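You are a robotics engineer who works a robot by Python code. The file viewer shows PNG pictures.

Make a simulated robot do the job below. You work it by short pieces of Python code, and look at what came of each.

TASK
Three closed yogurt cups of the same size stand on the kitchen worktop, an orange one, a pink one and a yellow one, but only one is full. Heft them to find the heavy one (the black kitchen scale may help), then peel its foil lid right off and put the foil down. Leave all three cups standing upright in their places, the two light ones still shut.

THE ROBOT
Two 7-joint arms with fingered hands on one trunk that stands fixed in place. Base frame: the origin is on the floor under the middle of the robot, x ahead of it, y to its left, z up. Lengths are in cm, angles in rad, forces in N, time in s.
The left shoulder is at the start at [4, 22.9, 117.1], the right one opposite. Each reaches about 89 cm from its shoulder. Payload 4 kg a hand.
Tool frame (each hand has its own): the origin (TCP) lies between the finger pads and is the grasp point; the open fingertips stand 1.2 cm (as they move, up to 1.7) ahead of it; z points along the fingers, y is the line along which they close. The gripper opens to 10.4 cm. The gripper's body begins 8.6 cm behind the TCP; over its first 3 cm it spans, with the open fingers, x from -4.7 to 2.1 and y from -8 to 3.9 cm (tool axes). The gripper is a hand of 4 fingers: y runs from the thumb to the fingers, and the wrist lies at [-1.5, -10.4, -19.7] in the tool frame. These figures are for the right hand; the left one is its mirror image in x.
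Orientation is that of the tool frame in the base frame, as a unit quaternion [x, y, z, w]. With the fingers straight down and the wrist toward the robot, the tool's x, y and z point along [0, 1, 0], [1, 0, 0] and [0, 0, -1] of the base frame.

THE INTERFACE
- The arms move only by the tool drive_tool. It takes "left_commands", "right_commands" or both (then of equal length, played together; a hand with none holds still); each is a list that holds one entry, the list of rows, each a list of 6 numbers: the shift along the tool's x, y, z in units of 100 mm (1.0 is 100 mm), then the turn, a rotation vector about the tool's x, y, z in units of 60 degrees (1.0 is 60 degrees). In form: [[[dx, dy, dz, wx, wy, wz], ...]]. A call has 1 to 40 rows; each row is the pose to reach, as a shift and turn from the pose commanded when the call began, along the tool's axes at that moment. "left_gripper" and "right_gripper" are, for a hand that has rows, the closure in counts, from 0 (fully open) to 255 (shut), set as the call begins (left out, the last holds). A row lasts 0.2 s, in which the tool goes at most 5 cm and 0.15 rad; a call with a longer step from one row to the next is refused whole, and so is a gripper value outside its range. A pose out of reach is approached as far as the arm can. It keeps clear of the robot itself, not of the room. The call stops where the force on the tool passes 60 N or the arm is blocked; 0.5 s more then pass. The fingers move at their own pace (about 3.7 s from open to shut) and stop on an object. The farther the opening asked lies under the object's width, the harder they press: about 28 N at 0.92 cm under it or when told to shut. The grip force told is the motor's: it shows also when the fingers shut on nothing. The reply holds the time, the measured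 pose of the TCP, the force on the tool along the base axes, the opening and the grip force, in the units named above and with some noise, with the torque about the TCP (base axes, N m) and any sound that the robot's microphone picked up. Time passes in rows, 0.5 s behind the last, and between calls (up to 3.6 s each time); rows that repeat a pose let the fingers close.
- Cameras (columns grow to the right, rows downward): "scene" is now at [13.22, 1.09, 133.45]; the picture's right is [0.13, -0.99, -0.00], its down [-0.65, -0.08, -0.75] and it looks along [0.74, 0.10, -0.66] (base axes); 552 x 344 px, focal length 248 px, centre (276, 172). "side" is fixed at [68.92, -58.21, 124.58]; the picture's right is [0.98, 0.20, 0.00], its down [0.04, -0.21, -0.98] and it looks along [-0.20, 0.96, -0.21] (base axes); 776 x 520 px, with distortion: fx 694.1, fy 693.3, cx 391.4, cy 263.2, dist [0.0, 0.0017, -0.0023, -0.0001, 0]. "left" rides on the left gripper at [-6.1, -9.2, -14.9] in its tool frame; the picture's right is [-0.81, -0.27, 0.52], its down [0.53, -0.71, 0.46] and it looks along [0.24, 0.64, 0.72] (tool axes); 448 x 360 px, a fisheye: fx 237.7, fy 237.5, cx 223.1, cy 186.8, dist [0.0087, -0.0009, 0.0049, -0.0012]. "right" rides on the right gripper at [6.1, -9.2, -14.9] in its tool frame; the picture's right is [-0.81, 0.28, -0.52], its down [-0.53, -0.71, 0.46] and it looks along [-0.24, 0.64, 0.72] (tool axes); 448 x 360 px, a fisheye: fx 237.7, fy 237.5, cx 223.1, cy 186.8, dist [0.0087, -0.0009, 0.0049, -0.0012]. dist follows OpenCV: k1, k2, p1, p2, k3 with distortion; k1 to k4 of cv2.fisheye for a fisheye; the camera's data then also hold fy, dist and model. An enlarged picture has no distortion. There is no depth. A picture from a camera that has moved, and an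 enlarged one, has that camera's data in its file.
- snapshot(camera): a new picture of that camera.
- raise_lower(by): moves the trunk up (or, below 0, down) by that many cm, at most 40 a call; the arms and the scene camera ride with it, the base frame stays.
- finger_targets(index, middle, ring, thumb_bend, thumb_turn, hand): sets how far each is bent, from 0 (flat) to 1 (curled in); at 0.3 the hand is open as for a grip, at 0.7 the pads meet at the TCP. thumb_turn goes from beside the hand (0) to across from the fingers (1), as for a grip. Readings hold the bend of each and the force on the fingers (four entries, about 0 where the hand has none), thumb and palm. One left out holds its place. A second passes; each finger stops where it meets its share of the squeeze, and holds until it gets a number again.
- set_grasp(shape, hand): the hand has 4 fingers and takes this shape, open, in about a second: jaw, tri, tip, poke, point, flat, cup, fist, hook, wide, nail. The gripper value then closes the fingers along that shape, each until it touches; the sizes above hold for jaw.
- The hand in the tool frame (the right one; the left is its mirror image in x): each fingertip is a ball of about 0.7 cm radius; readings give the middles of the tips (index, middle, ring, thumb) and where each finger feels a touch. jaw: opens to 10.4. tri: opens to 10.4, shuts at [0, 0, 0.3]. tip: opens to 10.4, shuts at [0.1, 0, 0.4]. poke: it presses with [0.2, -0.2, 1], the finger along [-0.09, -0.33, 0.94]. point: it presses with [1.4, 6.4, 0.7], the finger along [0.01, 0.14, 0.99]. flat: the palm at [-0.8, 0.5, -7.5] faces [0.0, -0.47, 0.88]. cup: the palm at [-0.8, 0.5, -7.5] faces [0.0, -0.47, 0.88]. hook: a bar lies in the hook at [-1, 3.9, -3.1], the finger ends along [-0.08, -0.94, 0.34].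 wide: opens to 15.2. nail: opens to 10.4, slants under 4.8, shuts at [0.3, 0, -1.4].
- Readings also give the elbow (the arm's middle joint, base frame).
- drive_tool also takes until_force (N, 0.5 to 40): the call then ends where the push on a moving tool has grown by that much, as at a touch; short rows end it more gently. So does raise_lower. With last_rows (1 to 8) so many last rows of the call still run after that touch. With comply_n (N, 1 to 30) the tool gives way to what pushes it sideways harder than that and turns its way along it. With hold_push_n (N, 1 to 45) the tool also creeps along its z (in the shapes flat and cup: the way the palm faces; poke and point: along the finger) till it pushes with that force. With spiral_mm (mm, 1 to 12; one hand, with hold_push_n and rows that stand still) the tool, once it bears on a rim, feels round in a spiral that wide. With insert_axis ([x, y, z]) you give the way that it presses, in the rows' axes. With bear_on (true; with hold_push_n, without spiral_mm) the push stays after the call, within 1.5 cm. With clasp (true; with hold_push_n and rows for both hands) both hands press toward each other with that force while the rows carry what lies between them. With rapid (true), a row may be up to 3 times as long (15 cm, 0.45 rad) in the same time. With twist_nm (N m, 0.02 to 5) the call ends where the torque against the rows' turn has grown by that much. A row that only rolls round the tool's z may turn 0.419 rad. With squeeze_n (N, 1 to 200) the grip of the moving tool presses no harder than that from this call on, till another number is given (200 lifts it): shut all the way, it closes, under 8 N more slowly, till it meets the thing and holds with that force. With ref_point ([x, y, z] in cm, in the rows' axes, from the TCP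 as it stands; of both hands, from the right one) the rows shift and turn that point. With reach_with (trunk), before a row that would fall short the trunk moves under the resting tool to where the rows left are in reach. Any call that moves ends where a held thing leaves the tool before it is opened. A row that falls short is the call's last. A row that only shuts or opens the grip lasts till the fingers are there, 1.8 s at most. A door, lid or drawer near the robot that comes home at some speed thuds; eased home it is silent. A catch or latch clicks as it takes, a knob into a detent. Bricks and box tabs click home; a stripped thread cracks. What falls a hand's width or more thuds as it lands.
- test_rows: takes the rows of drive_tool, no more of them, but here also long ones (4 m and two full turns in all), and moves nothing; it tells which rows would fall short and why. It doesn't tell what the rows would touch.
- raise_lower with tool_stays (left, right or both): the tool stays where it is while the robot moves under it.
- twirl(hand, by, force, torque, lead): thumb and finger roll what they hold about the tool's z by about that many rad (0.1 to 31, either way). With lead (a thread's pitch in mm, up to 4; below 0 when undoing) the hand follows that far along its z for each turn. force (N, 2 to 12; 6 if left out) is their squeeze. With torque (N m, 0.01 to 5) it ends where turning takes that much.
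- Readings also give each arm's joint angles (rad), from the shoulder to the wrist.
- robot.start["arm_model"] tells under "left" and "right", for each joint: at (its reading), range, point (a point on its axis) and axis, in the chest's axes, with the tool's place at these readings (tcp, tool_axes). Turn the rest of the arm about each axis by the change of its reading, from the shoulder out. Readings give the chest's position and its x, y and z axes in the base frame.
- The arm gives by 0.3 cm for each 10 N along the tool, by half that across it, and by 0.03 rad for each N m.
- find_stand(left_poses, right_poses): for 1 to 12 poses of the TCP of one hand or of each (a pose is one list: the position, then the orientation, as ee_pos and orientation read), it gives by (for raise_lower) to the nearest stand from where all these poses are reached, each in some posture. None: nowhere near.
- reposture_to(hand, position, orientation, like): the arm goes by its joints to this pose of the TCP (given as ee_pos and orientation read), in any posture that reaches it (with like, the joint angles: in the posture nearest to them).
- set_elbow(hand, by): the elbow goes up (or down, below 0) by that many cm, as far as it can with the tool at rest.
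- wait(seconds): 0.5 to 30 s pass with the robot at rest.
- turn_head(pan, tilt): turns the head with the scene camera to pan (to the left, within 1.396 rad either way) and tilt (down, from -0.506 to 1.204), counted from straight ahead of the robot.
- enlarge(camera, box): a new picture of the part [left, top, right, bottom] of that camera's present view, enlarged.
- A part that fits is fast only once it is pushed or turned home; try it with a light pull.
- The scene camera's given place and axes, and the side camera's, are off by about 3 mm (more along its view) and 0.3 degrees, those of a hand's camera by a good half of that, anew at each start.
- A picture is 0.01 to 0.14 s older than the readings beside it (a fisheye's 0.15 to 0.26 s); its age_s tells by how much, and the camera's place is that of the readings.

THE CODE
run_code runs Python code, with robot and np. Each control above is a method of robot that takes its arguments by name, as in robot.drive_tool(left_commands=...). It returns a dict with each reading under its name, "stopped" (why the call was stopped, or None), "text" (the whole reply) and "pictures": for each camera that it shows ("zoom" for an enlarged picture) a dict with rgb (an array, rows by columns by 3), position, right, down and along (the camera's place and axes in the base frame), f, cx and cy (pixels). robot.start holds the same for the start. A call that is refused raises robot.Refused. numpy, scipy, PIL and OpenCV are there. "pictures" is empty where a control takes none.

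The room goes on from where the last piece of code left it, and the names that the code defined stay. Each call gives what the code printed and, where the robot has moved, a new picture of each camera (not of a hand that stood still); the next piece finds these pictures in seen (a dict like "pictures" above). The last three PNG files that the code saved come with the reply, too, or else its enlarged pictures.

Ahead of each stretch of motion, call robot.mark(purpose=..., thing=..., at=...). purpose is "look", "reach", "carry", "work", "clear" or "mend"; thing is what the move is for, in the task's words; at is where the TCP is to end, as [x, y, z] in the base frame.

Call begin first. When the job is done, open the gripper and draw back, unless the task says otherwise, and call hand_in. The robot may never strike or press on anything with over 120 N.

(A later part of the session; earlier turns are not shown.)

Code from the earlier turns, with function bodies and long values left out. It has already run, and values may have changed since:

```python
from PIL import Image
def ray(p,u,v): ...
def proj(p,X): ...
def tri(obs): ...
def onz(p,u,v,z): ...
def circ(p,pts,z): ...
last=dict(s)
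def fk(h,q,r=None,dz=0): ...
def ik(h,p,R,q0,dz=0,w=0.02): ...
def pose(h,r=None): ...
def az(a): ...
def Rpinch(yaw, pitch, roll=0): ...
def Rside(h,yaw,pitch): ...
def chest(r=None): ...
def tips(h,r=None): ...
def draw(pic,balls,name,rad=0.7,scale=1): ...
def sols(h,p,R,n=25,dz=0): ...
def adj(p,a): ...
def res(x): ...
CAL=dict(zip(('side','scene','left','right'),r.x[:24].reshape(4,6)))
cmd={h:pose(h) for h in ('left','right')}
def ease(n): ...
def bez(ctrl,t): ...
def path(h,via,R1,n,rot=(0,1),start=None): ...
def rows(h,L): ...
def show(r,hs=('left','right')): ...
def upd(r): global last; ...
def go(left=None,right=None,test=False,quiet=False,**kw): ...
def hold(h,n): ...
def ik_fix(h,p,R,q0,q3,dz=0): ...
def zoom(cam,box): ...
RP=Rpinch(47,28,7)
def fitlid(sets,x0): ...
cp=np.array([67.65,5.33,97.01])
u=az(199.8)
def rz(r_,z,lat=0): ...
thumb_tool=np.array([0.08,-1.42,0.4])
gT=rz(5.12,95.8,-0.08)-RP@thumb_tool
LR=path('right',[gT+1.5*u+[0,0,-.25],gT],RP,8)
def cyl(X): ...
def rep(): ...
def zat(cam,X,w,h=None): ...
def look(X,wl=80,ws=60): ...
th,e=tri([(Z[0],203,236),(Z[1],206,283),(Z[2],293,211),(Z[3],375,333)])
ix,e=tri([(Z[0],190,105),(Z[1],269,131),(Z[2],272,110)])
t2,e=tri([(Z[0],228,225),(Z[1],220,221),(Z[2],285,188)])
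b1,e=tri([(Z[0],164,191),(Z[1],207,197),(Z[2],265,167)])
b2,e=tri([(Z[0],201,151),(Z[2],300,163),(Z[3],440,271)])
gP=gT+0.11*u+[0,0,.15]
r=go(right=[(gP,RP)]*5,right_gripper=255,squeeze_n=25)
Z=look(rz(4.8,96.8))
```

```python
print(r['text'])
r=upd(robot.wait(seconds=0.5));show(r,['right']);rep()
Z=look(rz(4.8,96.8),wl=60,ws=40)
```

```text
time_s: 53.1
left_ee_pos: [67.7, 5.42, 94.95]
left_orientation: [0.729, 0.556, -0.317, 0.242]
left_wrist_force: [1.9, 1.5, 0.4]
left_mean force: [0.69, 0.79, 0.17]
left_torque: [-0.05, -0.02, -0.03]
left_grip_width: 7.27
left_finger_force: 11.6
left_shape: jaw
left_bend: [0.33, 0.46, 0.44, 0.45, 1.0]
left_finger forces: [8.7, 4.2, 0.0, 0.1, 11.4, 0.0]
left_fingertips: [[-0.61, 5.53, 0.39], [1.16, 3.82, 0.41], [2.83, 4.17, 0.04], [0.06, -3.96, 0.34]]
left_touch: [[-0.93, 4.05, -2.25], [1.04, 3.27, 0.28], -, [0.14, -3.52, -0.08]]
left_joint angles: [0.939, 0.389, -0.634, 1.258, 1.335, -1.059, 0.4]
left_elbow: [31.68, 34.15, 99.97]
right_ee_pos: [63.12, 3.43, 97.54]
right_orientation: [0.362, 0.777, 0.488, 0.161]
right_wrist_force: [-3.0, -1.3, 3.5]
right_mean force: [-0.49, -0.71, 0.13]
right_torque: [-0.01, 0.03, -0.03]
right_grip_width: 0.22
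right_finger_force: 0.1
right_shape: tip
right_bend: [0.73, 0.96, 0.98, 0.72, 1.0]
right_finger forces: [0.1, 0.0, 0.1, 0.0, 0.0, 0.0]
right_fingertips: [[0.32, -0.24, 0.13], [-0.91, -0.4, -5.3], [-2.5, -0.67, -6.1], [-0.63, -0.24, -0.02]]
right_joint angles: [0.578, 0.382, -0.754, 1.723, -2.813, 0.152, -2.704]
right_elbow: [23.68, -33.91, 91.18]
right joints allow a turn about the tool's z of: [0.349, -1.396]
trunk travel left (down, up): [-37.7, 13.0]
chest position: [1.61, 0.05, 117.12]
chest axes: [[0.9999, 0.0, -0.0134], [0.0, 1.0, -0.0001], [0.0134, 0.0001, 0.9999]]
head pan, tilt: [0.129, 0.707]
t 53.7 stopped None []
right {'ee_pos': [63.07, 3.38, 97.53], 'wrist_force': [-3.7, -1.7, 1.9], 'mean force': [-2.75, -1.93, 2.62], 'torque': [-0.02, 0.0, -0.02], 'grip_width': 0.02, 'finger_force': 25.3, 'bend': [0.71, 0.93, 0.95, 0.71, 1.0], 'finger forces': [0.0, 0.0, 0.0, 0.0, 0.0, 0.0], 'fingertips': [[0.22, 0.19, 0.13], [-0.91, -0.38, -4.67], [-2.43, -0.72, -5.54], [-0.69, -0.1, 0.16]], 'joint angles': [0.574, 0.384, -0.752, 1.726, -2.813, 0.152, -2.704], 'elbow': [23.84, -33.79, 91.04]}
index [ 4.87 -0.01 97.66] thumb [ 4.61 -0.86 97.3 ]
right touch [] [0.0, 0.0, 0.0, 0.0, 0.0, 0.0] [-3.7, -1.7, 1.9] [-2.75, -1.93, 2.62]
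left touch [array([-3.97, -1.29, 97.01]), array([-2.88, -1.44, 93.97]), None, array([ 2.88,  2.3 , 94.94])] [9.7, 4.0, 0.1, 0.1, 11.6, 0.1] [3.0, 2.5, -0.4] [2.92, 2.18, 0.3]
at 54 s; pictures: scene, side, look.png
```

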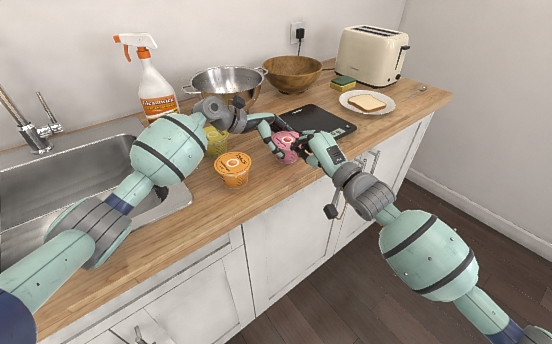

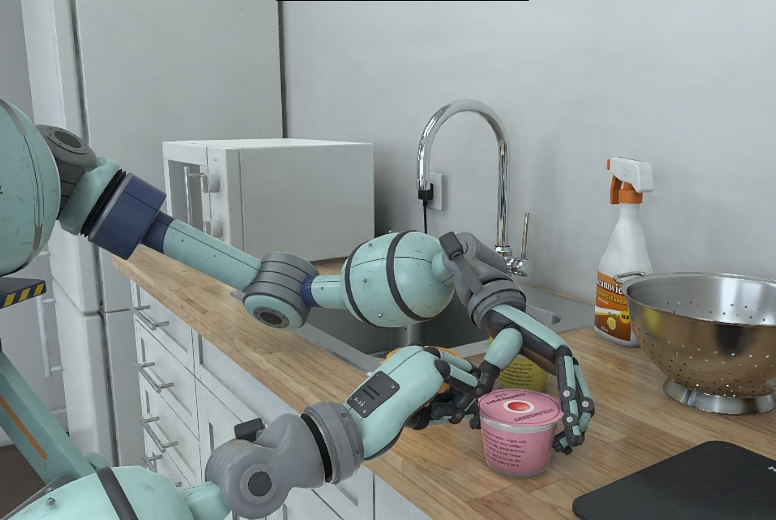

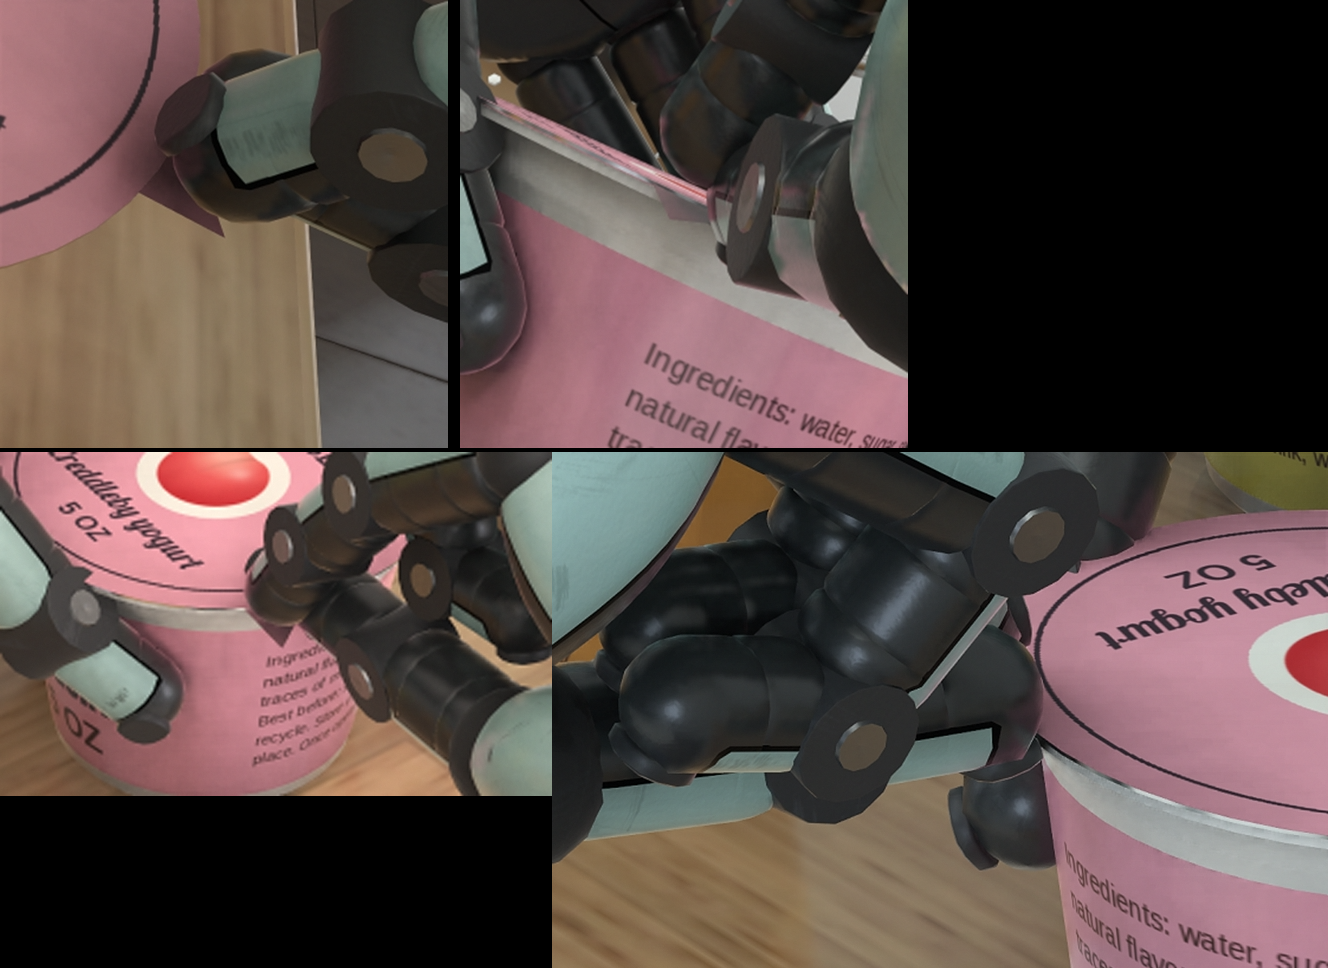

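```python
g2=rz(4.95,96.15,-0.03)-RP@thumb_tool+[0,0.12,0]
robot.mark(purpose='mend',thing="tab of the pink cup's foil lid",at=[float(v) for v in g2])
r=go(right=path('right',[gP+1.6*u],RP,3),quiet=True)
r=go(right=path('right',[gP+1.9*u-[0,0,.4],g2+1.5*u-[0,0,.9],g2-[0,0,.9],g2],RP,11),right_gripper=218)
rep()
Z=look(rz(4.8,96.8),wl=70,ws=45)
```

```text
t 58.8 stopped None []
right {'ee_pos': [63.46, 3.81, 97.56], 'wrist_force': [0.2, -0.5, -3.4], 'torque': [0.02, -0.04, 0.0], 'grip_width': 1.98, 'finger_force': 0.2, 'bend': [0.63, 0.93, 0.95, 0.63, 1.0], 'finger forces': [0.2, 0.0, 0.0, 0.1, 2.6, 0.1], 'fingertips': [[0.12, 1.65, 0.39], [-0.85, -0.39, -4.69], [-2.51, -0.69, -5.56], [0.02, -1.73, 0.34]], 'touch': [None, None, None, [0.2, -1.34, -0.28]], 'joint angles': [0.588, 0.37, -0.757, 1.703, -2.815, 0.148, -2.705], 'elbow': [24.17, -33.41, 91.12], "joints allow a turn about the tool's z of": [0.349, -1.396]}
index [ 3.42  0.43 98.84] thumb [ 5.01 -0.04 95.89]
right touch [None, None, None, array([ 5.39, -0.08, 96.54])] [0.2, 0.0, 0.0, 0.1, 2.6, 0.1] [0.2, -0.5, -3.4] None
left touch [array([-3.57, -1.04, 97.47]), array([-2.99, -1.52, 93.72]), None, array([ 2.92,  1.78, 94.85])] [3.8, 6.3, 0.0, 0.0, 9.1, 0.0] [0.2, 1.3, 1.5] None
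at 59 s; pictures: scene, right, side, look.png
```

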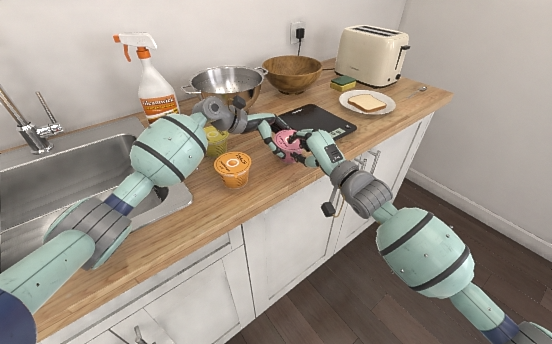

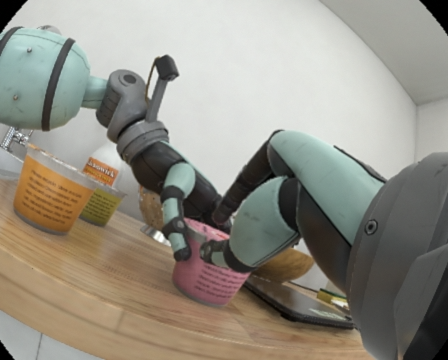

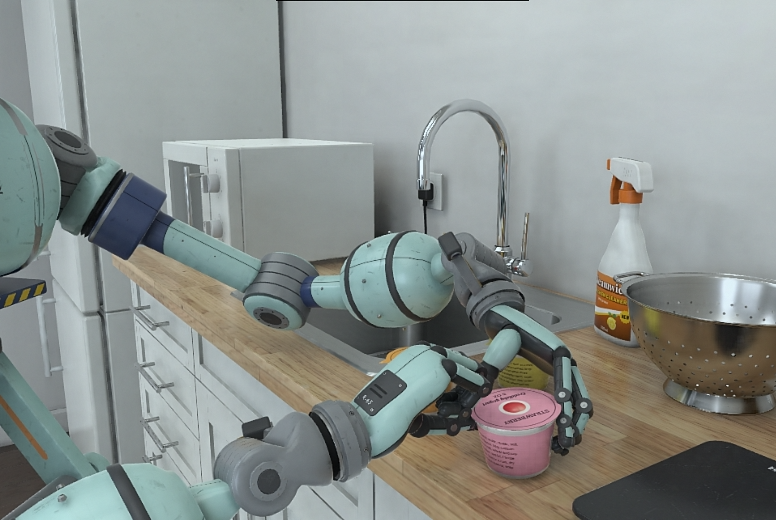

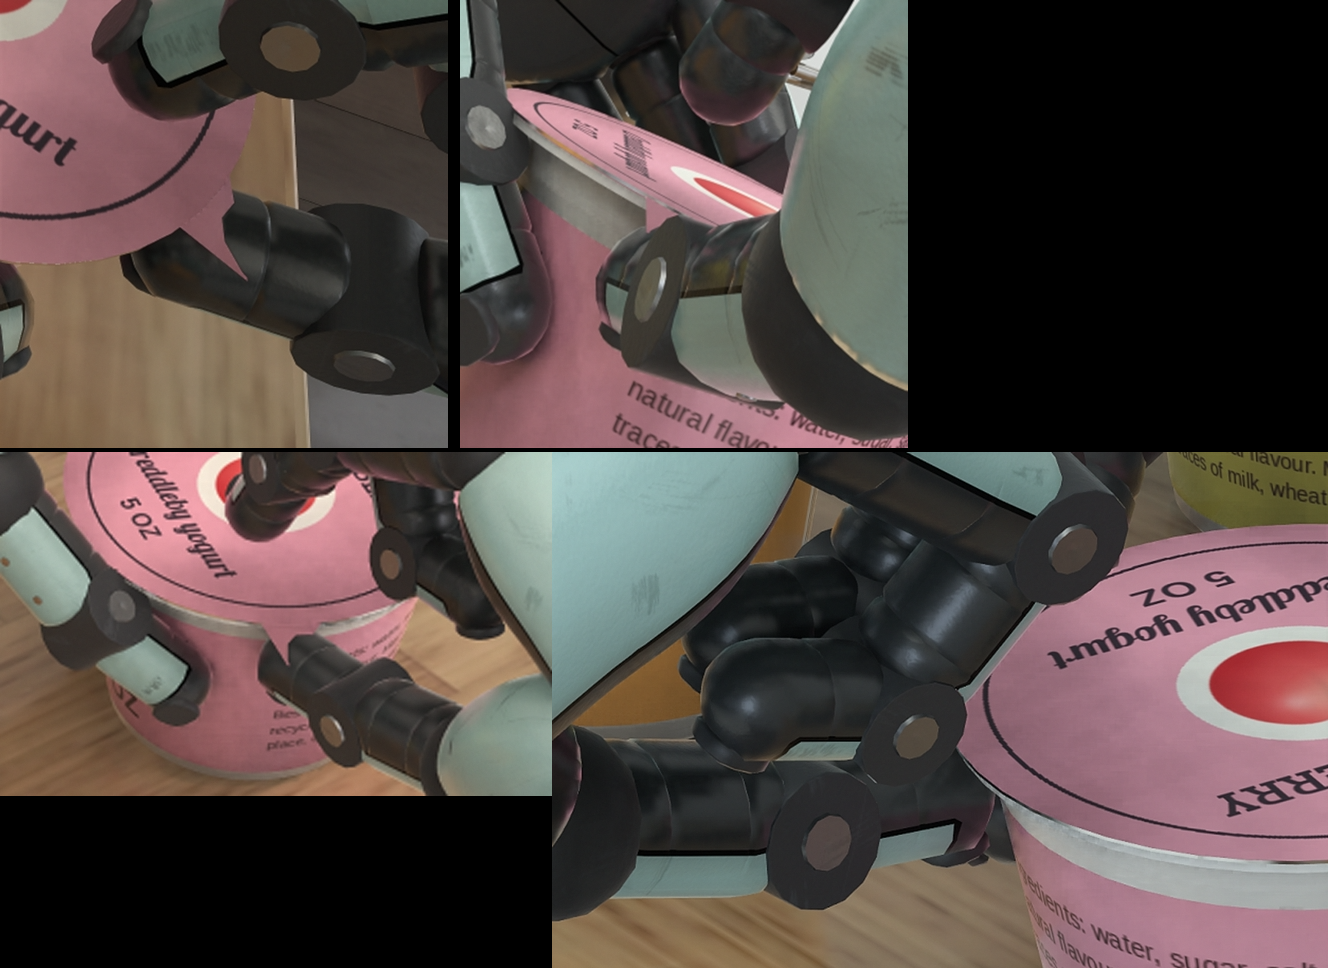

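```python
print(r['text'])
Za=zoom('side',[440,365,610,485]);Zb=zoom('left',[170,150,310,310]);Zc=zoom('right',[150,200,270,320])
```

```text
time_s: 58.8
left_ee_pos: [67.57, 5.36, 94.83]
left_orientation: [0.729, 0.556, -0.318, 0.241]
left_wrist_force: [0.2, 1.3, 1.5]
left_torque: [-0.05, 0.1, -0.05]
left_grip_width: 7.15
left_finger_force: 12.5
left_shape: jaw
left_bend: [0.35, 0.46, 0.45, 0.46, 1.0]
left_finger forces: [3.8, 6.3, 0.0, 0.0, 9.1, 0.0]
left_fingertips: [[-0.56, 5.0, 0.57], [1.13, 3.74, 0.42], [2.8, 3.94, -0.04], [-0.02, -3.78, 0.32]]
left_touch: [[-1.12, 3.6, -2.68], [1.13, 3.41, 0.41], -, [-0.17, -3.33, 0.17]]
left_joint angles: [0.935, 0.389, -0.635, 1.265, 1.333, -1.061, 0.407]
left_elbow: [31.68, 34.15, 99.97]
right_ee_pos: [63.46, 3.81, 97.56]
right_orientation: [0.363, 0.777, 0.489, 0.162]
right_wrist_force: [0.2, -0.5, -3.4]
right_torque: [0.02, -0.04, 0.0]
right_grip_width: 1.98
right_finger_force: 0.2
right_shape: tip
right_bend: [0.63, 0.93, 0.95, 0.63, 1.0]
right_finger forces: [0.2, 0.0, 0.0, 0.1, 2.6, 0.1]
right_fingertips: [[0.12, 1.65, 0.39], [-0.85, -0.39, -4.69], [-2.51, -0.69, -5.56], [0.02, -1.73, 0.34]]
right_touch: [-, -, -, [0.2, -1.34, -0.28]]
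right_joint angles: [0.588, 0.37, -0.757, 1.703, -2.815, 0.148, -2.705]
right_elbow: [24.17, -33.41, 91.12]
right joints allow a turn about the tool's z of: [0.349, -1.396]
trunk travel left (down, up): [-37.8, 12.9]
chest position: [1.66, 0.05, 117.12]
chest axes: [[0.9999, 0.0, -0.0139], [0.0, 1.0, -0.0001], [0.0139, 0.0001, 0.9999]]
head pan, tilt: [0.129, 0.707]
at 59 s; pictures: 108_zoom.png, 109_zoom.png, 110_zoom.png
```

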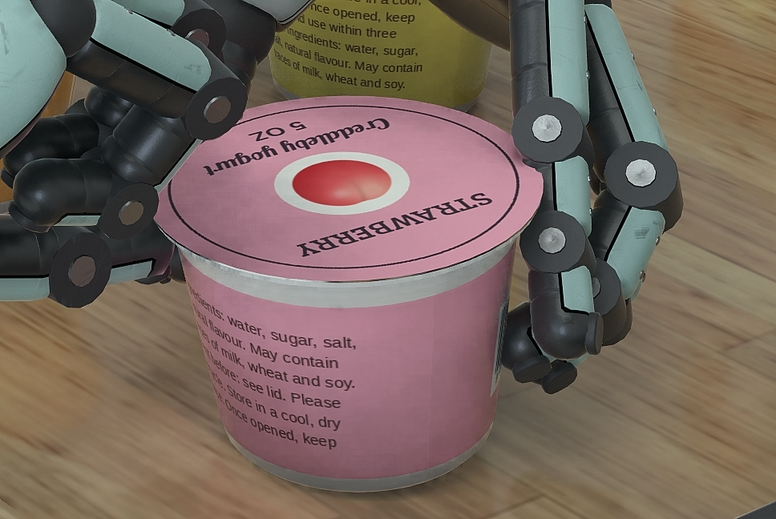

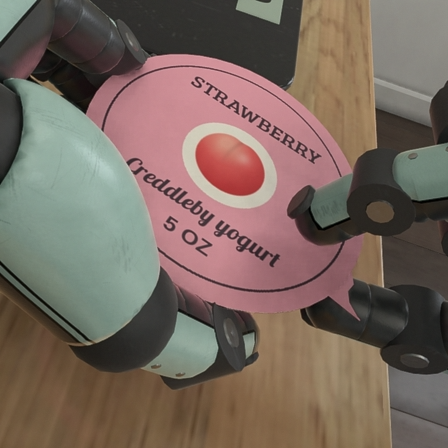

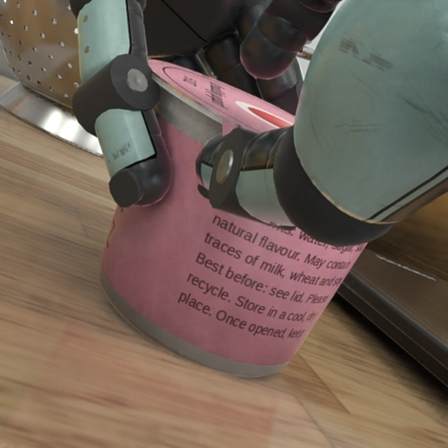

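```python
ptsA=[(155,205),(250,108),(300,99),(360,96),(440,105),(500,128),(535,215),(480,254),(400,275),(320,279),(240,268),(175,240)]
ptsB=[(180,54),(230,64),(290,98),(335,142),(364,240),(320,301),(280,312),(240,309),(190,291),(100,86),(86,115)]
f=fitlid([(Za,ptsA),(Zb,ptsB)],[67.6,5.3,97,0,0]);print(f.x[:3],np.degrees(f.x[3:]),f.fun)
c2,e=tri([(Za,342,183),(Zb,229,166),(Zc,263,118)]);print('centre',c2,e)
t2,e=tri([(Z[0],248,280),(Z[2],287,214),(Zb,359,320)]);print('tab',t2,cyl(t2),e,np.degrees(np.arctan2(*(t2-c2)[1::-1]))%360,np.linalg.norm(t2-c2))
n=np.r_[f.x[3:],1];n/=np.linalg.norm(n);print('tab below lid',(t2-c2)@n)
p,R=pose('right');tc=p+R@np.array(r['right_touch'][3]);uu=(t2-c2)-n*((t2-c2)@n);uu/=np.linalg.norm(uu);B=np.array([uu,np.cross(uu,n),n])
print('touch in cup frame',B@(tc-c2),'thumb centre',B@(tips('right')[3]-c2))
p,R=pose('left');print([None if t is None else B@(p+R@np.array(t)-c2) for t in r['left_touch']])
```

```text
[67.4   4.59 97.26] [-5.01 -4.08] [-0.13 -0.   -0.02 -0.02  0.03  0.01  0.03 -0.   -0.04 -0.03  0.02  0.05
  0.02 -0.04 -0.12  0.    0.07  0.04  0.01 -0.03 -0.07  0.02 -0.03]
centre [67.28  4.92 97.22] [0.15, 0.23, 0.25]
tab [62.27  3.58 96.39] [ 5.65  0.17 96.39] [0.02, 0.01, 0.02] 195.0089288450327 5.243157340348154
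tab below lid -0.2870137020765459
touch in cup frame [ 4.94 -0.23 -0.16] thumb centre [ 4.63 -0.19 -0.85]
[array([-4.12, -0.46, -0.15]), array([-3.2 , -1.15, -3.8 ]), None, array([ 2.82,  1.74, -2.17])]
at 59 s; pictures: none, as the robot has not moved
```

```python
tp=rz(5.0,96.85)
qn=np.array(last['right_joint angles'])
for yw,pt,ro in ((47,8,0),(47,8,5),(40,8,0),(40,8,5),(35,8,3),(52,8,3),(45,2,3),(45,14,3)):
    Rp=Rpinch(yw,pt,ro)
    L=path('right',[g2+[0,0,-.4]+u,tp+2.5*u],Rp,10)
    L+=path('right',[tp],None,4,start=L[-1])
    q=qn
    for p_,R_ in L: q,e1,e2=ik('right',p_,R_,q)
    L+=path('right',[tp+[0,0,3],tp-9*u+[0,0,9]],Rpinch(38,65,8),15,start=L[-1])
    rr=robot.test_rows(right_commands=rows('right',L))
    print(yw,pt,ro,q,round(e1,2),round(e2,3),fk('right',q)[2][[3,5]].ravel(),rr['text'].split('\n')[0][:220])
p,R=pose('right')
for nm,o in dict(IP=[(Z[0],364,367),(Z[1],191,288),(Z[2],330,275)],IP2=[(Z[3],273,391),(Z[2],352,250)],MCP=[(Z[3],10,365),(Z[2],470,300)]).items():
    X,e=tri(o);print(nm,R.T@(X-p),e)
```

```text
47 8 0 [ 0.54  0.32 -0.78  1.46 -2.83 -0.45 -2.83] 0.0 0.0 [ 24.25 -31.57  89.32  49.73 -12.73  89.25] every row is in reach
47 8 5 [ 0.5   0.28 -0.73  1.48 -2.83 -0.4  -2.8 ] 0.0 0.0 [ 23.26 -30.5   88.37  49.06 -12.12  89.16] every row is in reach
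40 8 0 [ 0.45  0.24 -0.68  1.52 -2.83 -0.36 -2.97] 0.08 0.013 [ 22.06 -29.28  87.38  48.04 -11.23  89.28] every row is in reach
40 8 5 [ 0.4   0.19 -0.62  1.54 -2.83 -0.33 -2.97] 0.0 0.0 [ 20.81 -27.58  86.41  47.24 -10.31  89.16] every row is in reach
35 8 3 [ 0.41  0.19 -0.62  1.53 -2.83 -0.33 -2.97] 0.49 0.079 [ 20.95 -27.79  86.51  47.46 -10.65  89.24] right hand would fall short: row 9, 10, 11, 12, 13, 14, 15, 16, 17, 18 (row 9: joint 5, 7 at its end (1 is at the shoulder); short by 0.5 cm and 0.052 rad; another posture of the arm reaches the last pose; with reach_wit
52 8 3 [ 0.59  0.34 -0.83  1.42 -2.83 -0.49 -2.71] 0.0 0.0 [ 25.37 -32.4   90.38  50.77 -13.49  89.19] every row is in reach
45 2 3 [ 0.49  0.23 -0.72  1.4  -2.83 -0.56 -2.87] 0.0 0.0 [ 23.18 -28.97  87.96  49.42 -11.23  87.04] every row is in reach
45 14 3 [ 0.49  0.3  -0.72  1.57 -2.83 -0.23 -2.84] 0.0 0.0 [ 23.09 -31.35  88.5   48.29 -12.37  91.43] every row is in reach
IP [ 0.8  -2.73 -1.62] [0.01, 0.07, 0.08]
IP2 [-0.33 -2.58 -1.13] [0.06, 0.06]
MCP [-0.01 -3.3  -4.91] [0.07, 0.07]
at 59 s; pictures: scene, side
```

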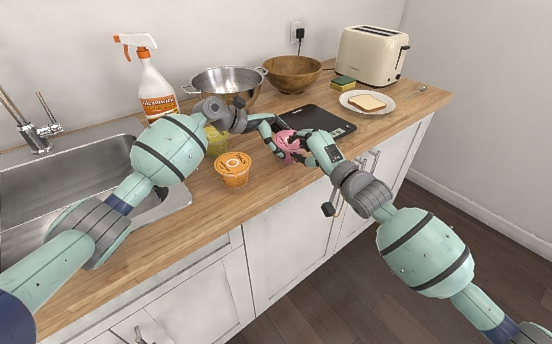

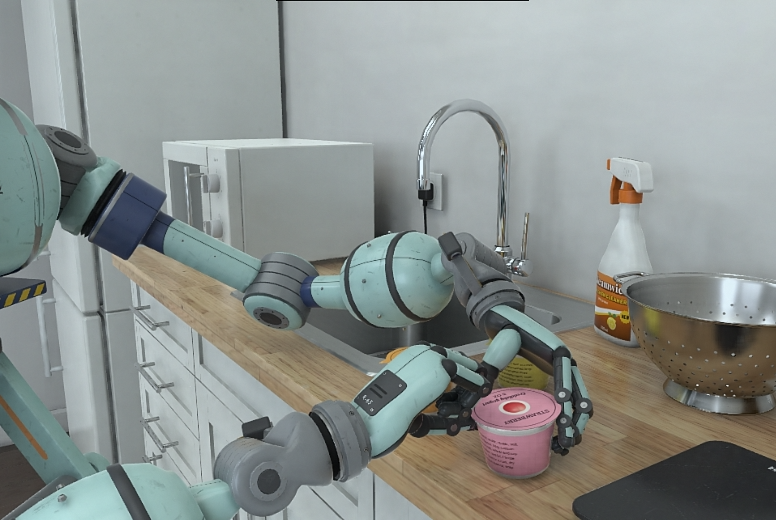

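```python
pl=adj(robot.snapshot(camera='left')['pictures']['left'],CAL['left'])
E=[onz(Zb,374,20,91.1),onz(Zb,389,440,91.1)];print('edge',E,[e_@[.691,.723,0] for e_ in E])
assert min(e_@[.691,.723,0] for e_ in E)>38.5
RP=Rpinch(46,0,-1)
pre2=rz(7.2,97.15,-.3)
L=path('right',[g2+[0,0,-.45]+.5*u,pre2],RP,10,(.12,1))
rr=go(right=L,test=True);assert rr['text'].startswith('every')
robot.mark(purpose='mend',thing="pink yogurt cup, to stand it flat, and the pinch on its tab",at=[float(v) for v in pre2])
r=go(right=L);rep()
r=go(left=hold('left',3),left_gripper=12)
Za=zoom('side',[440,365,610,485]);Zb=zoom('left',[170,150,310,310]);Zc=zoom('scene',[252,120,332,170])
```

```text
edge [array([ 76.83, -16.35,  91.1 ]), array([59.54,  1.3 , 91.1 ])] [np.float64(41.270588846951725), np.float64(42.0834328419059)]
every row is in reach
right fingertips at the last pose, as now bent (base frame): [[61.2, 3.0, 98.8], [58.4, -1.4, 96.8], [59.0, -3.1, 96.5], [61.2, 2.8, 95.5]]
t 61.2 stopped None []
right {'ee_pos': [60.93, 2.62, 97.27], 'wrist_force': [-0.1, -0.4, -0.4], 'torque': [-0.01, 0.01, 0.0], 'grip_width': 1.7, 'finger_force': 0.1, 'bend': [0.63, 0.93, 0.95, 0.65, 1.0], 'finger forces': [0.1, 0.0, 0.0, 0.1, 0.0, 0.0], 'fingertips': [[0.12, 1.65, 0.39], [-0.85, -0.39, -4.69], [-2.51, -0.69, -5.56], [-0.04, -1.53, 0.31]], 'joint angles': [0.49, 0.311, -0.782, 1.452, -2.779, -0.625, -2.937], 'elbow': [21.72, -31.42, 88.7], "joints allow a turn about the tool's z of": [0.698, -0.175]}
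index [ 6.96  0.03 98.92] thumb [ 6.93 -0.2  95.74]
right touch [] [0.1, 0.0, 0.0, 0.1, 0.0, 0.0] [-0.1, -0.4, -0.4] None
left touch [array([-3.46, -1.04, 97.44]), array([-2.95, -1.52, 93.73]), None, array([ 2.93,  1.75, 94.77])] [3.0, 6.5, 0.0, 0.0, 8.7, 0.0] [-0.8, -0.2, 1.8] None
t 63.1 stopped None []
left {'ee_pos': [67.56, 5.31, 94.82], 'wrist_force': [-0.7, -0.7, -0.1], 'mean force': [-0.02, 0.03, 0.16], 'torque': [-0.01, 0.01, 0.02], 'grip_width': 9.48, 'finger_force': 0.1, 'bend': [0.31, 0.32, 0.32, 0.33, 0.98], 'finger forces': [0.0, 0.0, 0.1, 0.0, 0.1, 0.1], 'fingertips': [[-0.61, 5.86, 0.17], [1.19, 5.55, 0.41], [2.81, 5.7, 0.05], [0.0, -5.7, 0.27]], 'joint angles': [0.935, 0.389, -0.635, 1.269, 1.33, -1.058, 0.408], 'elbow': [31.66, 34.3, 99.58], "joints allow a turn about the tool's z of": [0.873, -1.571]}
at 63 s; pictures: scene, right, left, side, 124_zoom.png, 125_zoom.png, 126_zoom.png
```

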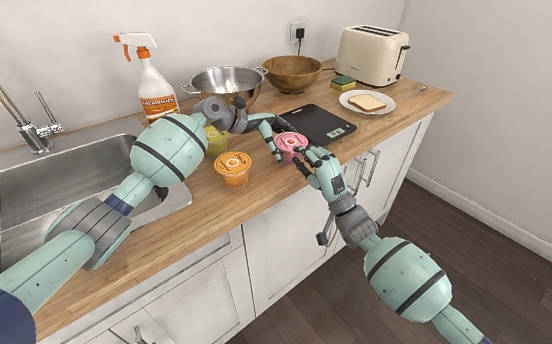

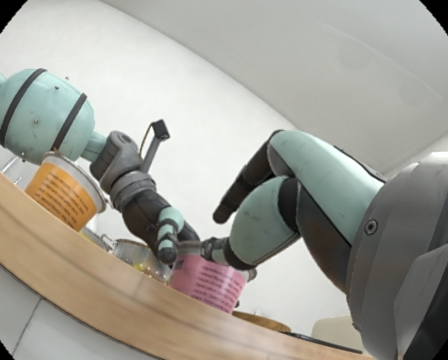

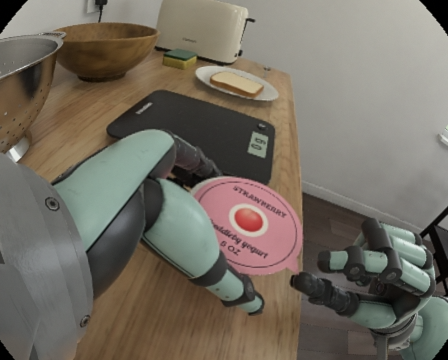

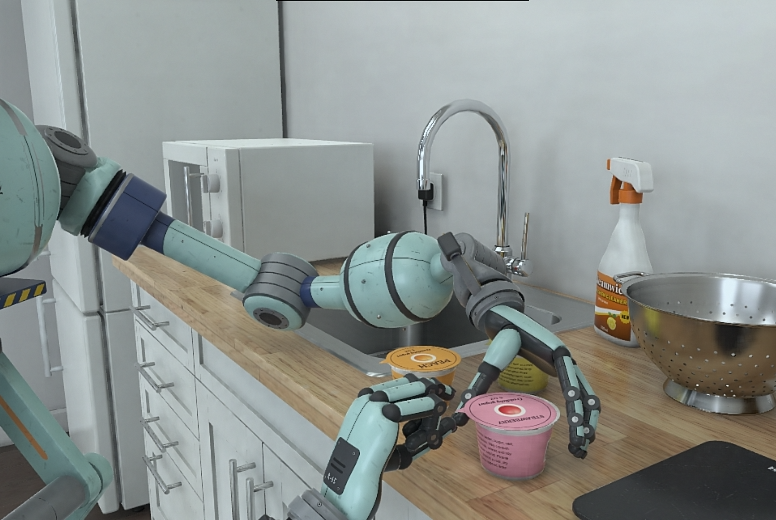

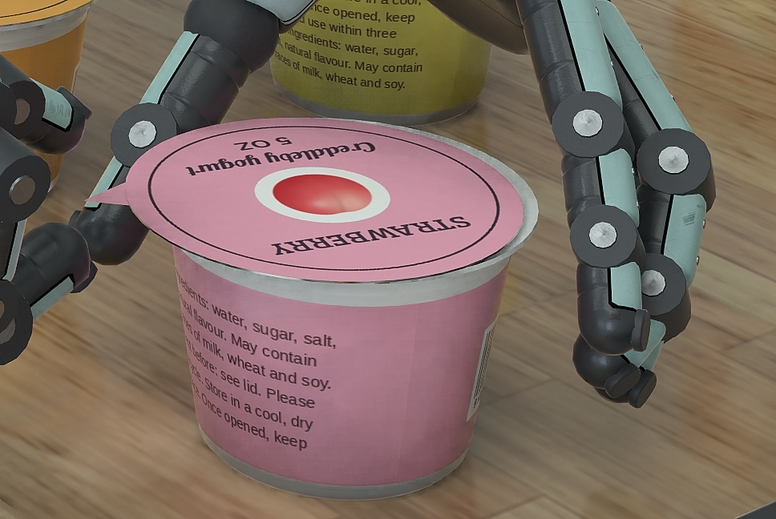

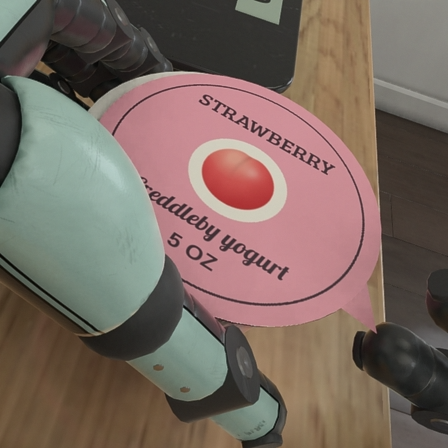

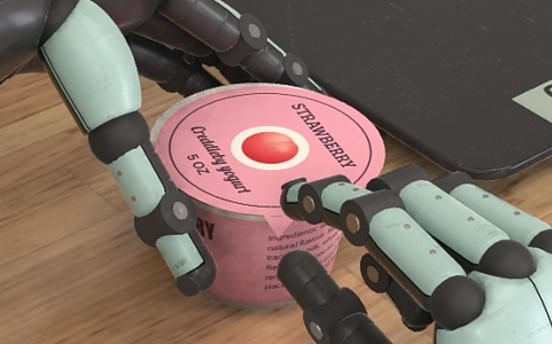

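```python
c2,e=tri([(Za,322.5,194),(Zb,238,180),(Zc,270,147)]);print('lid centre',c2,e)
t2,e=tri([(Za,84,202),(Zb,378,335),(Zc,276,236)]);print('tab',t2,e,np.degrees(np.arctan2(*(t2-c2)[1::-1]))%360,np.linalg.norm(t2-c2))
ptsA=[(126,190),(150,150),(220,126),(300,118),(380,124),(460,150),(510,185),(524,215),(490,254),(420,273),(340,279),(250,271),(170,242)]
ptsB=[(200,75),(260,86),(320,121),(365,175),(382,235),(335,310),(290,325),(240,324),(140,85),(105,110)]
f=fitlid([(Za,ptsA),(Zb,ptsB)],[67,4.6,97,0,0]);print(f.x[:3],np.degrees(f.x[3:]),f.fun)
print('bottom',circ(Za,[(197,435),(230,470),(290,492),(350,497),(410,487),(455,466)],91.15))
print('rim',circ(Za,[(420,128),(480,150),(525,185),(538,215),(525,248)],96.9))
print('rim L',[onz(Zb,a,b,96.9) for a,b in ((90,110),(125,82),(175,71))])
Z=look(t2,wl=90,ws=60)
Zy=zoom('side',[365,325,575,465])
```

```text
lid centre [66.97  4.33 97.03] [0.03, 0.03, 0.03]
tab [61.77  3.6  96.76] [0.04, 0.05, 0.04] 187.96670628348866 5.254394514850401
[66.97  4.36 97.04] [-0.54  0.17] [-0.01  0.01 -0.06  0.01  0.08 -0.06 -0.07  0.02  0.01 -0.1  -0.07  0.06
  0.03 -0.06 -0.01 -0.01  0.    0.05 -0.04 -0.05 -0.03  0.02  0.06]
bottom (array([67.24,  4.88,  3.01]), np.float64(0.07977495895464104))
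rim (array([66.7 ,  4.59,  4.93]), np.float64(0.03249379514983186))
rim L [array([70.88,  7.14, 96.9 ]), array([71.64,  5.53, 96.9 ]), array([71.61,  3.62, 96.9 ])]
at 63 s; pictures: look.png
```

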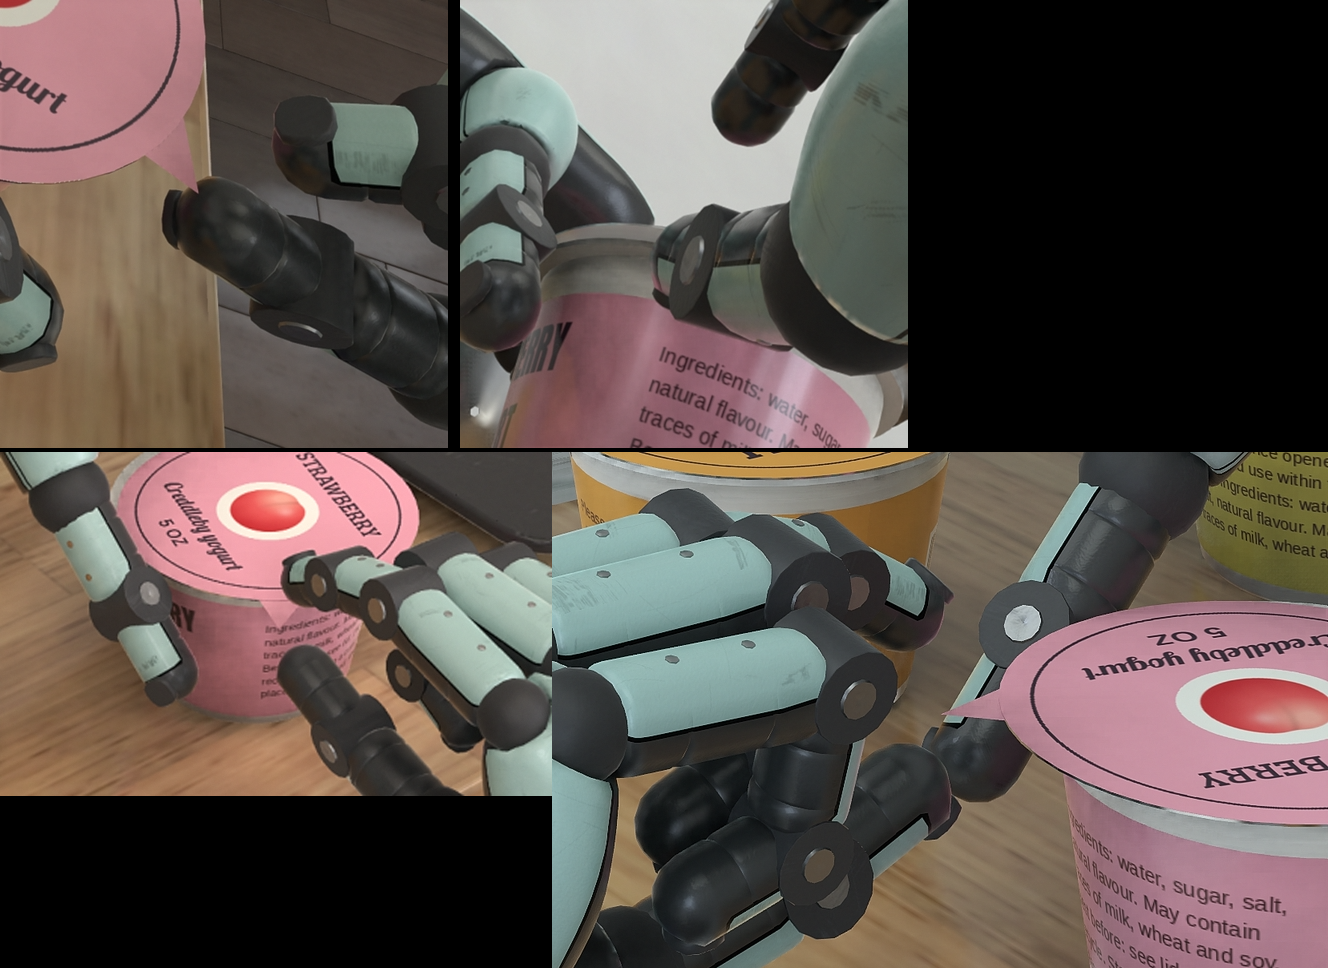

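```python
cup=np.array([67.35,4.7])
RH=Rside('left',-107,40);gH=np.r_[cup,94.62]+0.45*RH[:,1]
robot.mark(purpose='reach',thing='pink yogurt cup, to hold it steady',at=[float(v) for v in gH])
r=go(path('left',[gH],RH,4))
assert not r['stopped'] and np.linalg.norm(r['left_wrist_force'])<3 and max(r['left_finger forces'])<1
r=go(hold('left',5),left_gripper=255,squeeze_n=12)
p,R=pose('left');print([None if t is None else p+R@np.array(t) for t in r['left_touch']])
Za=zoom('side',[440,365,610,485]);Zb=zoom('left',[170,150,320,310]);Zc=zoom('scene',[252,120,332,170])
```

```text
t 64.4 stopped None []
left {'ee_pos': [67.45, 4.55, 94.51], 'wrist_force': [0.0, 0.3, 0.2], 'torque': [0.02, -0.01, 0.0], 'grip_width': 9.56, 'finger_force': 0.1, 'bend': [0.31, 0.32, 0.32, 0.33, 0.98], 'finger forces': [0.0, 0.0, 0.0, 0.1, 0.4, 0.0], 'fingertips': [[-0.58, 5.81, 0.31], [1.19, 5.55, 0.41], [2.81, 5.7, 0.05], [0.0, -5.7, 0.27]], 'touch': [None, None, None, [-0.63, -3.95, -2.78]], 'joint angles': [0.93, 0.361, -0.614, 1.213, 1.393, -1.061, 0.333], 'elbow': [31.88, 33.53, 99.61], "joints allow a turn about the tool's z of": [0.698, -1.571]}
t 68.1 stopped None []
left {'ee_pos': [67.46, 4.58, 94.56], 'wrist_force': [-0.3, -0.3, 0.3], 'mean force': [0.19, 0.08, -0.08], 'torque': [-0.03, 0.02, -0.01], 'grip_width': 6.08, 'finger_force': 11.3, 'bend': [0.49, 0.52, 0.55, 0.43, 0.99], 'finger forces': [3.9, 6.6, 0.1, 0.0, 10.2, 0.1], 'fingertips': [[-0.58, 3.41, 0.42], [1.13, 3.02, 0.5], [2.68, 2.78, -0.05], [-0.05, -4.46, 0.29]], 'touch': [[-0.8, 2.93, 0.48], [1.07, 2.5, 0.46], None, [-0.04, -3.94, 0.11]], 'joint angles': [0.93, 0.363, -0.613, 1.215, 1.393, -1.063, 0.335], 'elbow': [31.75, 33.37, 99.09], "joints allow a turn about the tool's z of": [0.698, -1.571]}
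[array([69.99,  2.86, 94.87]), array([69.95,  4.16, 93.45]), None, array([63.67,  5.65, 94.51])]
at 68 s; pictures: scene, left, side, 139_zoom.png, 140_zoom.png, 141_zoom.png
```

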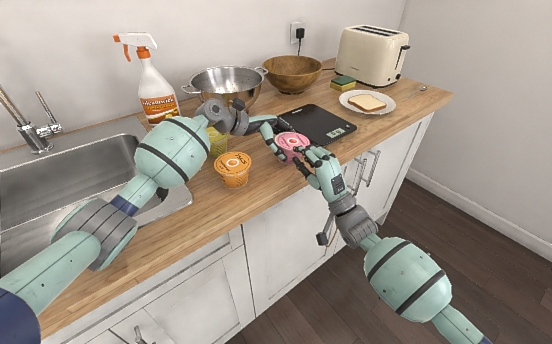

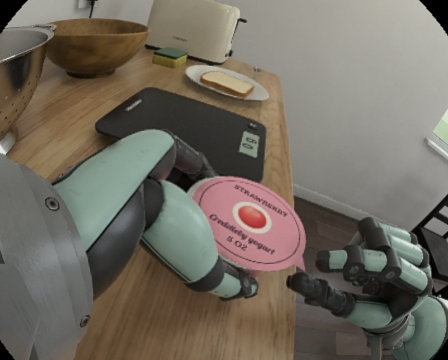

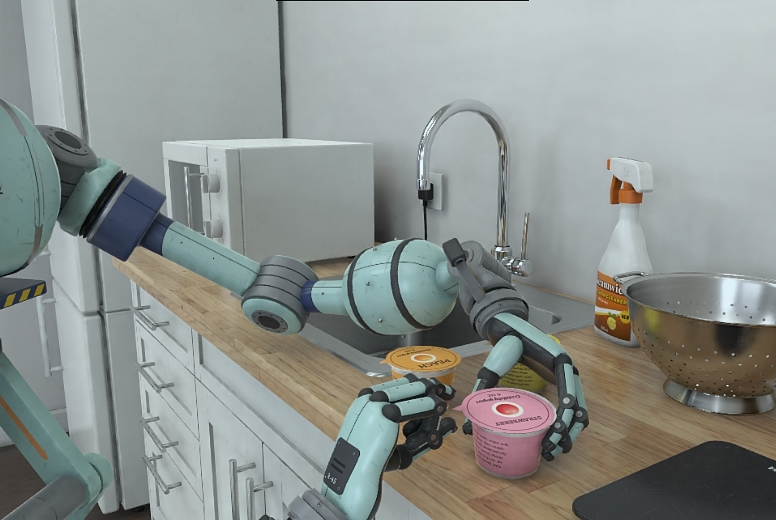

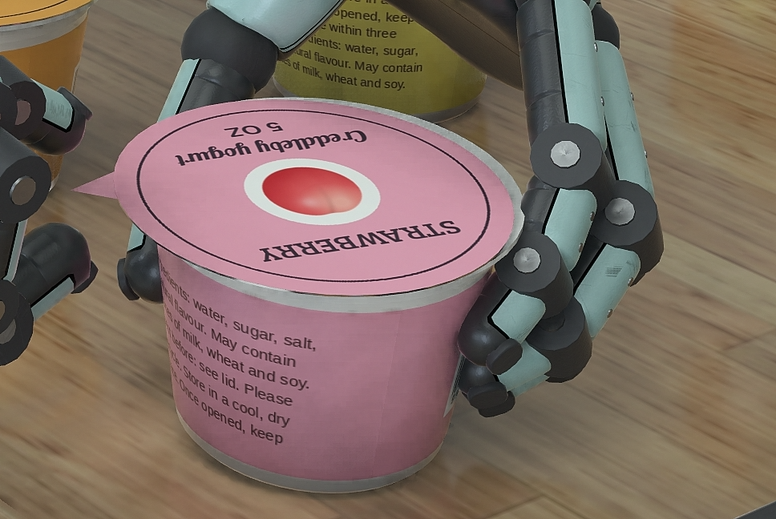

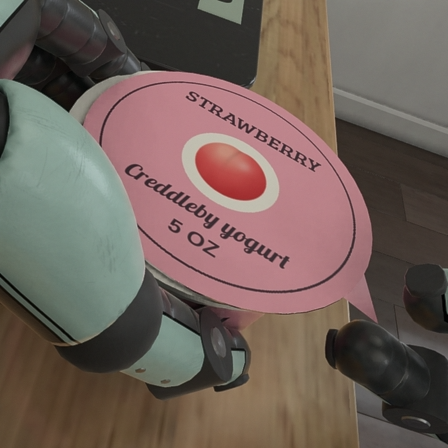

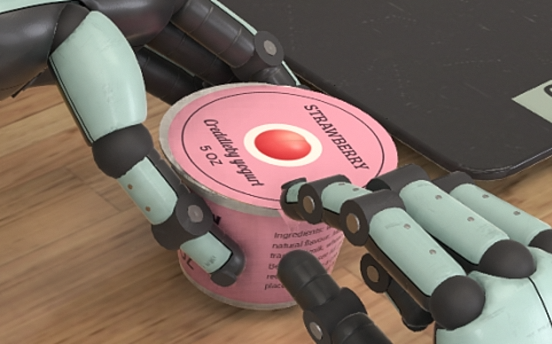

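```python
c2,e=tri([(Za,312,191.5),(Zb,231,172),(Zc,283,146)]);print('lid centre',c2,e)
t2,e=tri([(Za,71,191),(Zb,378,324),(Zc,287,233)]);print('tab',t2,e,np.degrees(np.arctan2(*(t2-c2)[1::-1]))%360,np.linalg.norm(t2-c2))
ptsA=[(114,180),(140,134),(210,105),(290,99),(380,112),(460,146),(505,190),(512,230),(480,268),(420,289),(340,294),(250,281),(160,244)]
ptsB=[(170,71),(240,84),(310,124),(355,180),(372,240),(330,302),(280,313),(220,303),(160,275),(120,80),(87,115)]
f=fitlid([(Za,ptsA),(Zb,ptsB)],[67,4.6,97,0,0]);print(f.x[:3],np.degrees(f.x[3:]),f.fun)
Z=look(t2,wl=80,ws=50)
```

```text
lid centre [66.76  3.85 97.26] [0.05, 0.04, 0.05]
tab [61.54  3.21 97.15] [0.01, 0.04, 0.04] 186.95906868143152 5.258155680284912
[66.77  3.87 97.33] [ 2.03 -4.37] [ 0.01 -0.    0.02  0.03  0.02 -0.04 -0.06  0.    0.06  0.05  0.01 -0.01
  0.03 -0.02  0.05  0.14  0.   -0.02 -0.03  0.02  0.07  0.15  0.05  0.02]
at 68 s; pictures: look.png
```

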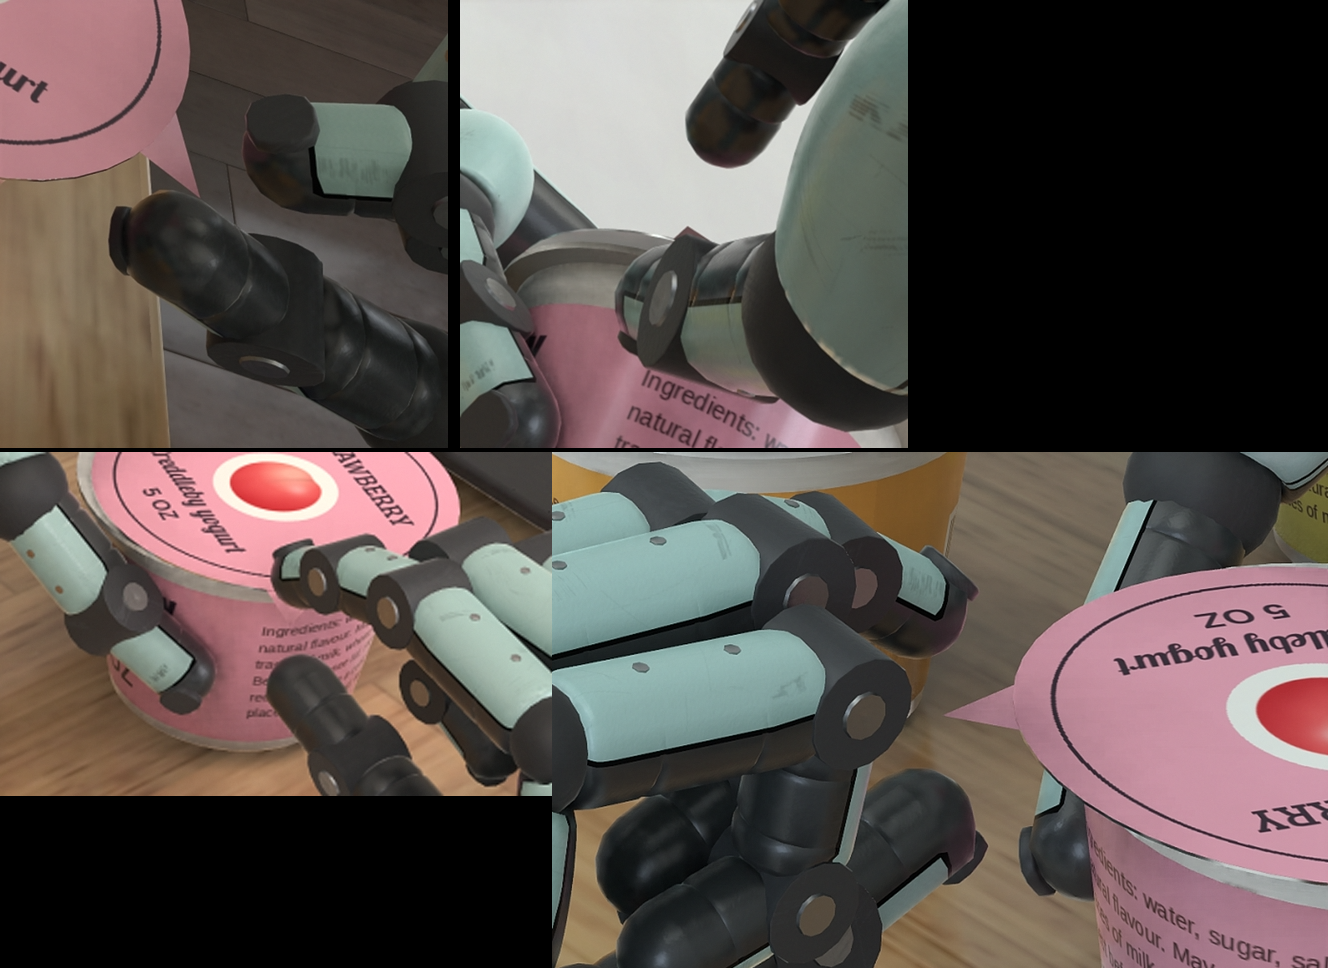

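```python
p,R=pose('right')
th,e=tri([(Z[0],172,238),(Z[1],200,296),(Z[2],297,233),(Z[3],373,365)]);print('thumb',th,R.T@(th-p),e)
ix,e=tri([(Z[0],292,163),(Z[1],268,124),(Z[2],299,126),(Z[3],368,159)]);print('index',ix,R.T@(ix-p),e)
cp=np.array([66.76,3.86,97.29]);u=az(187)
def rz(r_,z,lat=0): return np.r_[cp[:2],z]+u*r_+az(97)*lat
def cyl(X): X=np.array(X)-np.r_[cp[:2],0];return np.array([X@u,X@az(97),X[2]])
print('base',cyl(tri([(Z[0],140,153),(Z[3],463,233)])[0]),cyl(tri([(Z[0],177,111),(Z[3],470,277)])[0]))
gP=cmd['right'][0]+rz(4.45,97.4)-(th+ix)/2;print(gP)
L=path('right',[gP],RP,6)
rr=go(right=L,test=True);assert rr['text'].startswith('every')
robot.mark(purpose='reach',thing="tab of the pink cup's foil lid",at=[float(v) for v in gP])
r=go(right=L);rep()
Z=look(rz(4.5,97.3),wl=80,ws=50)
```

```text
thumb [61.34  2.95 95.74] [-0.03 -1.53  0.5 ] [0.13, 0.21, 0.11, 0.03]
index [61.2   2.98 98.73] [0.04 1.46 0.42] [0.03, 0.05, 0.05, 0.04]
base [ 4.3   0.43 97.43] [ 4.23 -0.8  97.34]
[62.05  2.96 97.32]
every row is in reach
right fingertips at the last pose, as now bent (base frame): [[62.3, 3.4, 98.9], [59.4, -1.0, 96.9], [60.0, -2.7, 96.7], [62.3, 3.2, 95.8]]
t 69.8 stopped None []
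right {'ee_pos': [62.08, 3.05, 97.3], 'wrist_force': [-0.1, 0.5, -0.1], 'torque': [-0.03, 0.02, -0.02], 'grip_width': 1.7, 'finger_force': 0.1, 'bend': [0.63, 0.93, 0.95, 0.65, 1.0], 'finger forces': [0.1, 0.0, 0.0, 0.0, 0.0, 0.0], 'fingertips': [[0.12, 1.65, 0.39], [-0.85, -0.39, -4.69], [-2.51, -0.69, -5.56], [-0.04, -1.53, 0.31]], 'joint angles': [0.522, 0.291, -0.789, 1.405, -2.78, -0.635, -2.925], 'elbow': [22.53, -30.58, 89.06], "joints allow a turn about the tool's z of": [0.698, -0.349]}
index [ 4.53  0.12 98.95] thumb [ 4.46 -0.09 95.77]
right touch [] [0.1, 0.0, 0.0, 0.0, 0.0, 0.0] [-0.1, 0.5, -0.1] None
left touch [array([-3.1 , -1.28, 94.81]), array([-3.31, -0.04, 93.47]), None, array([ 2.81,  2.15, 94.49])] [3.9, 6.4, 0.0, 0.1, 10.1, 0.0] [0.0, 0.2, -0.3] None
at 70 s; pictures: scene, right, side, look.png
```

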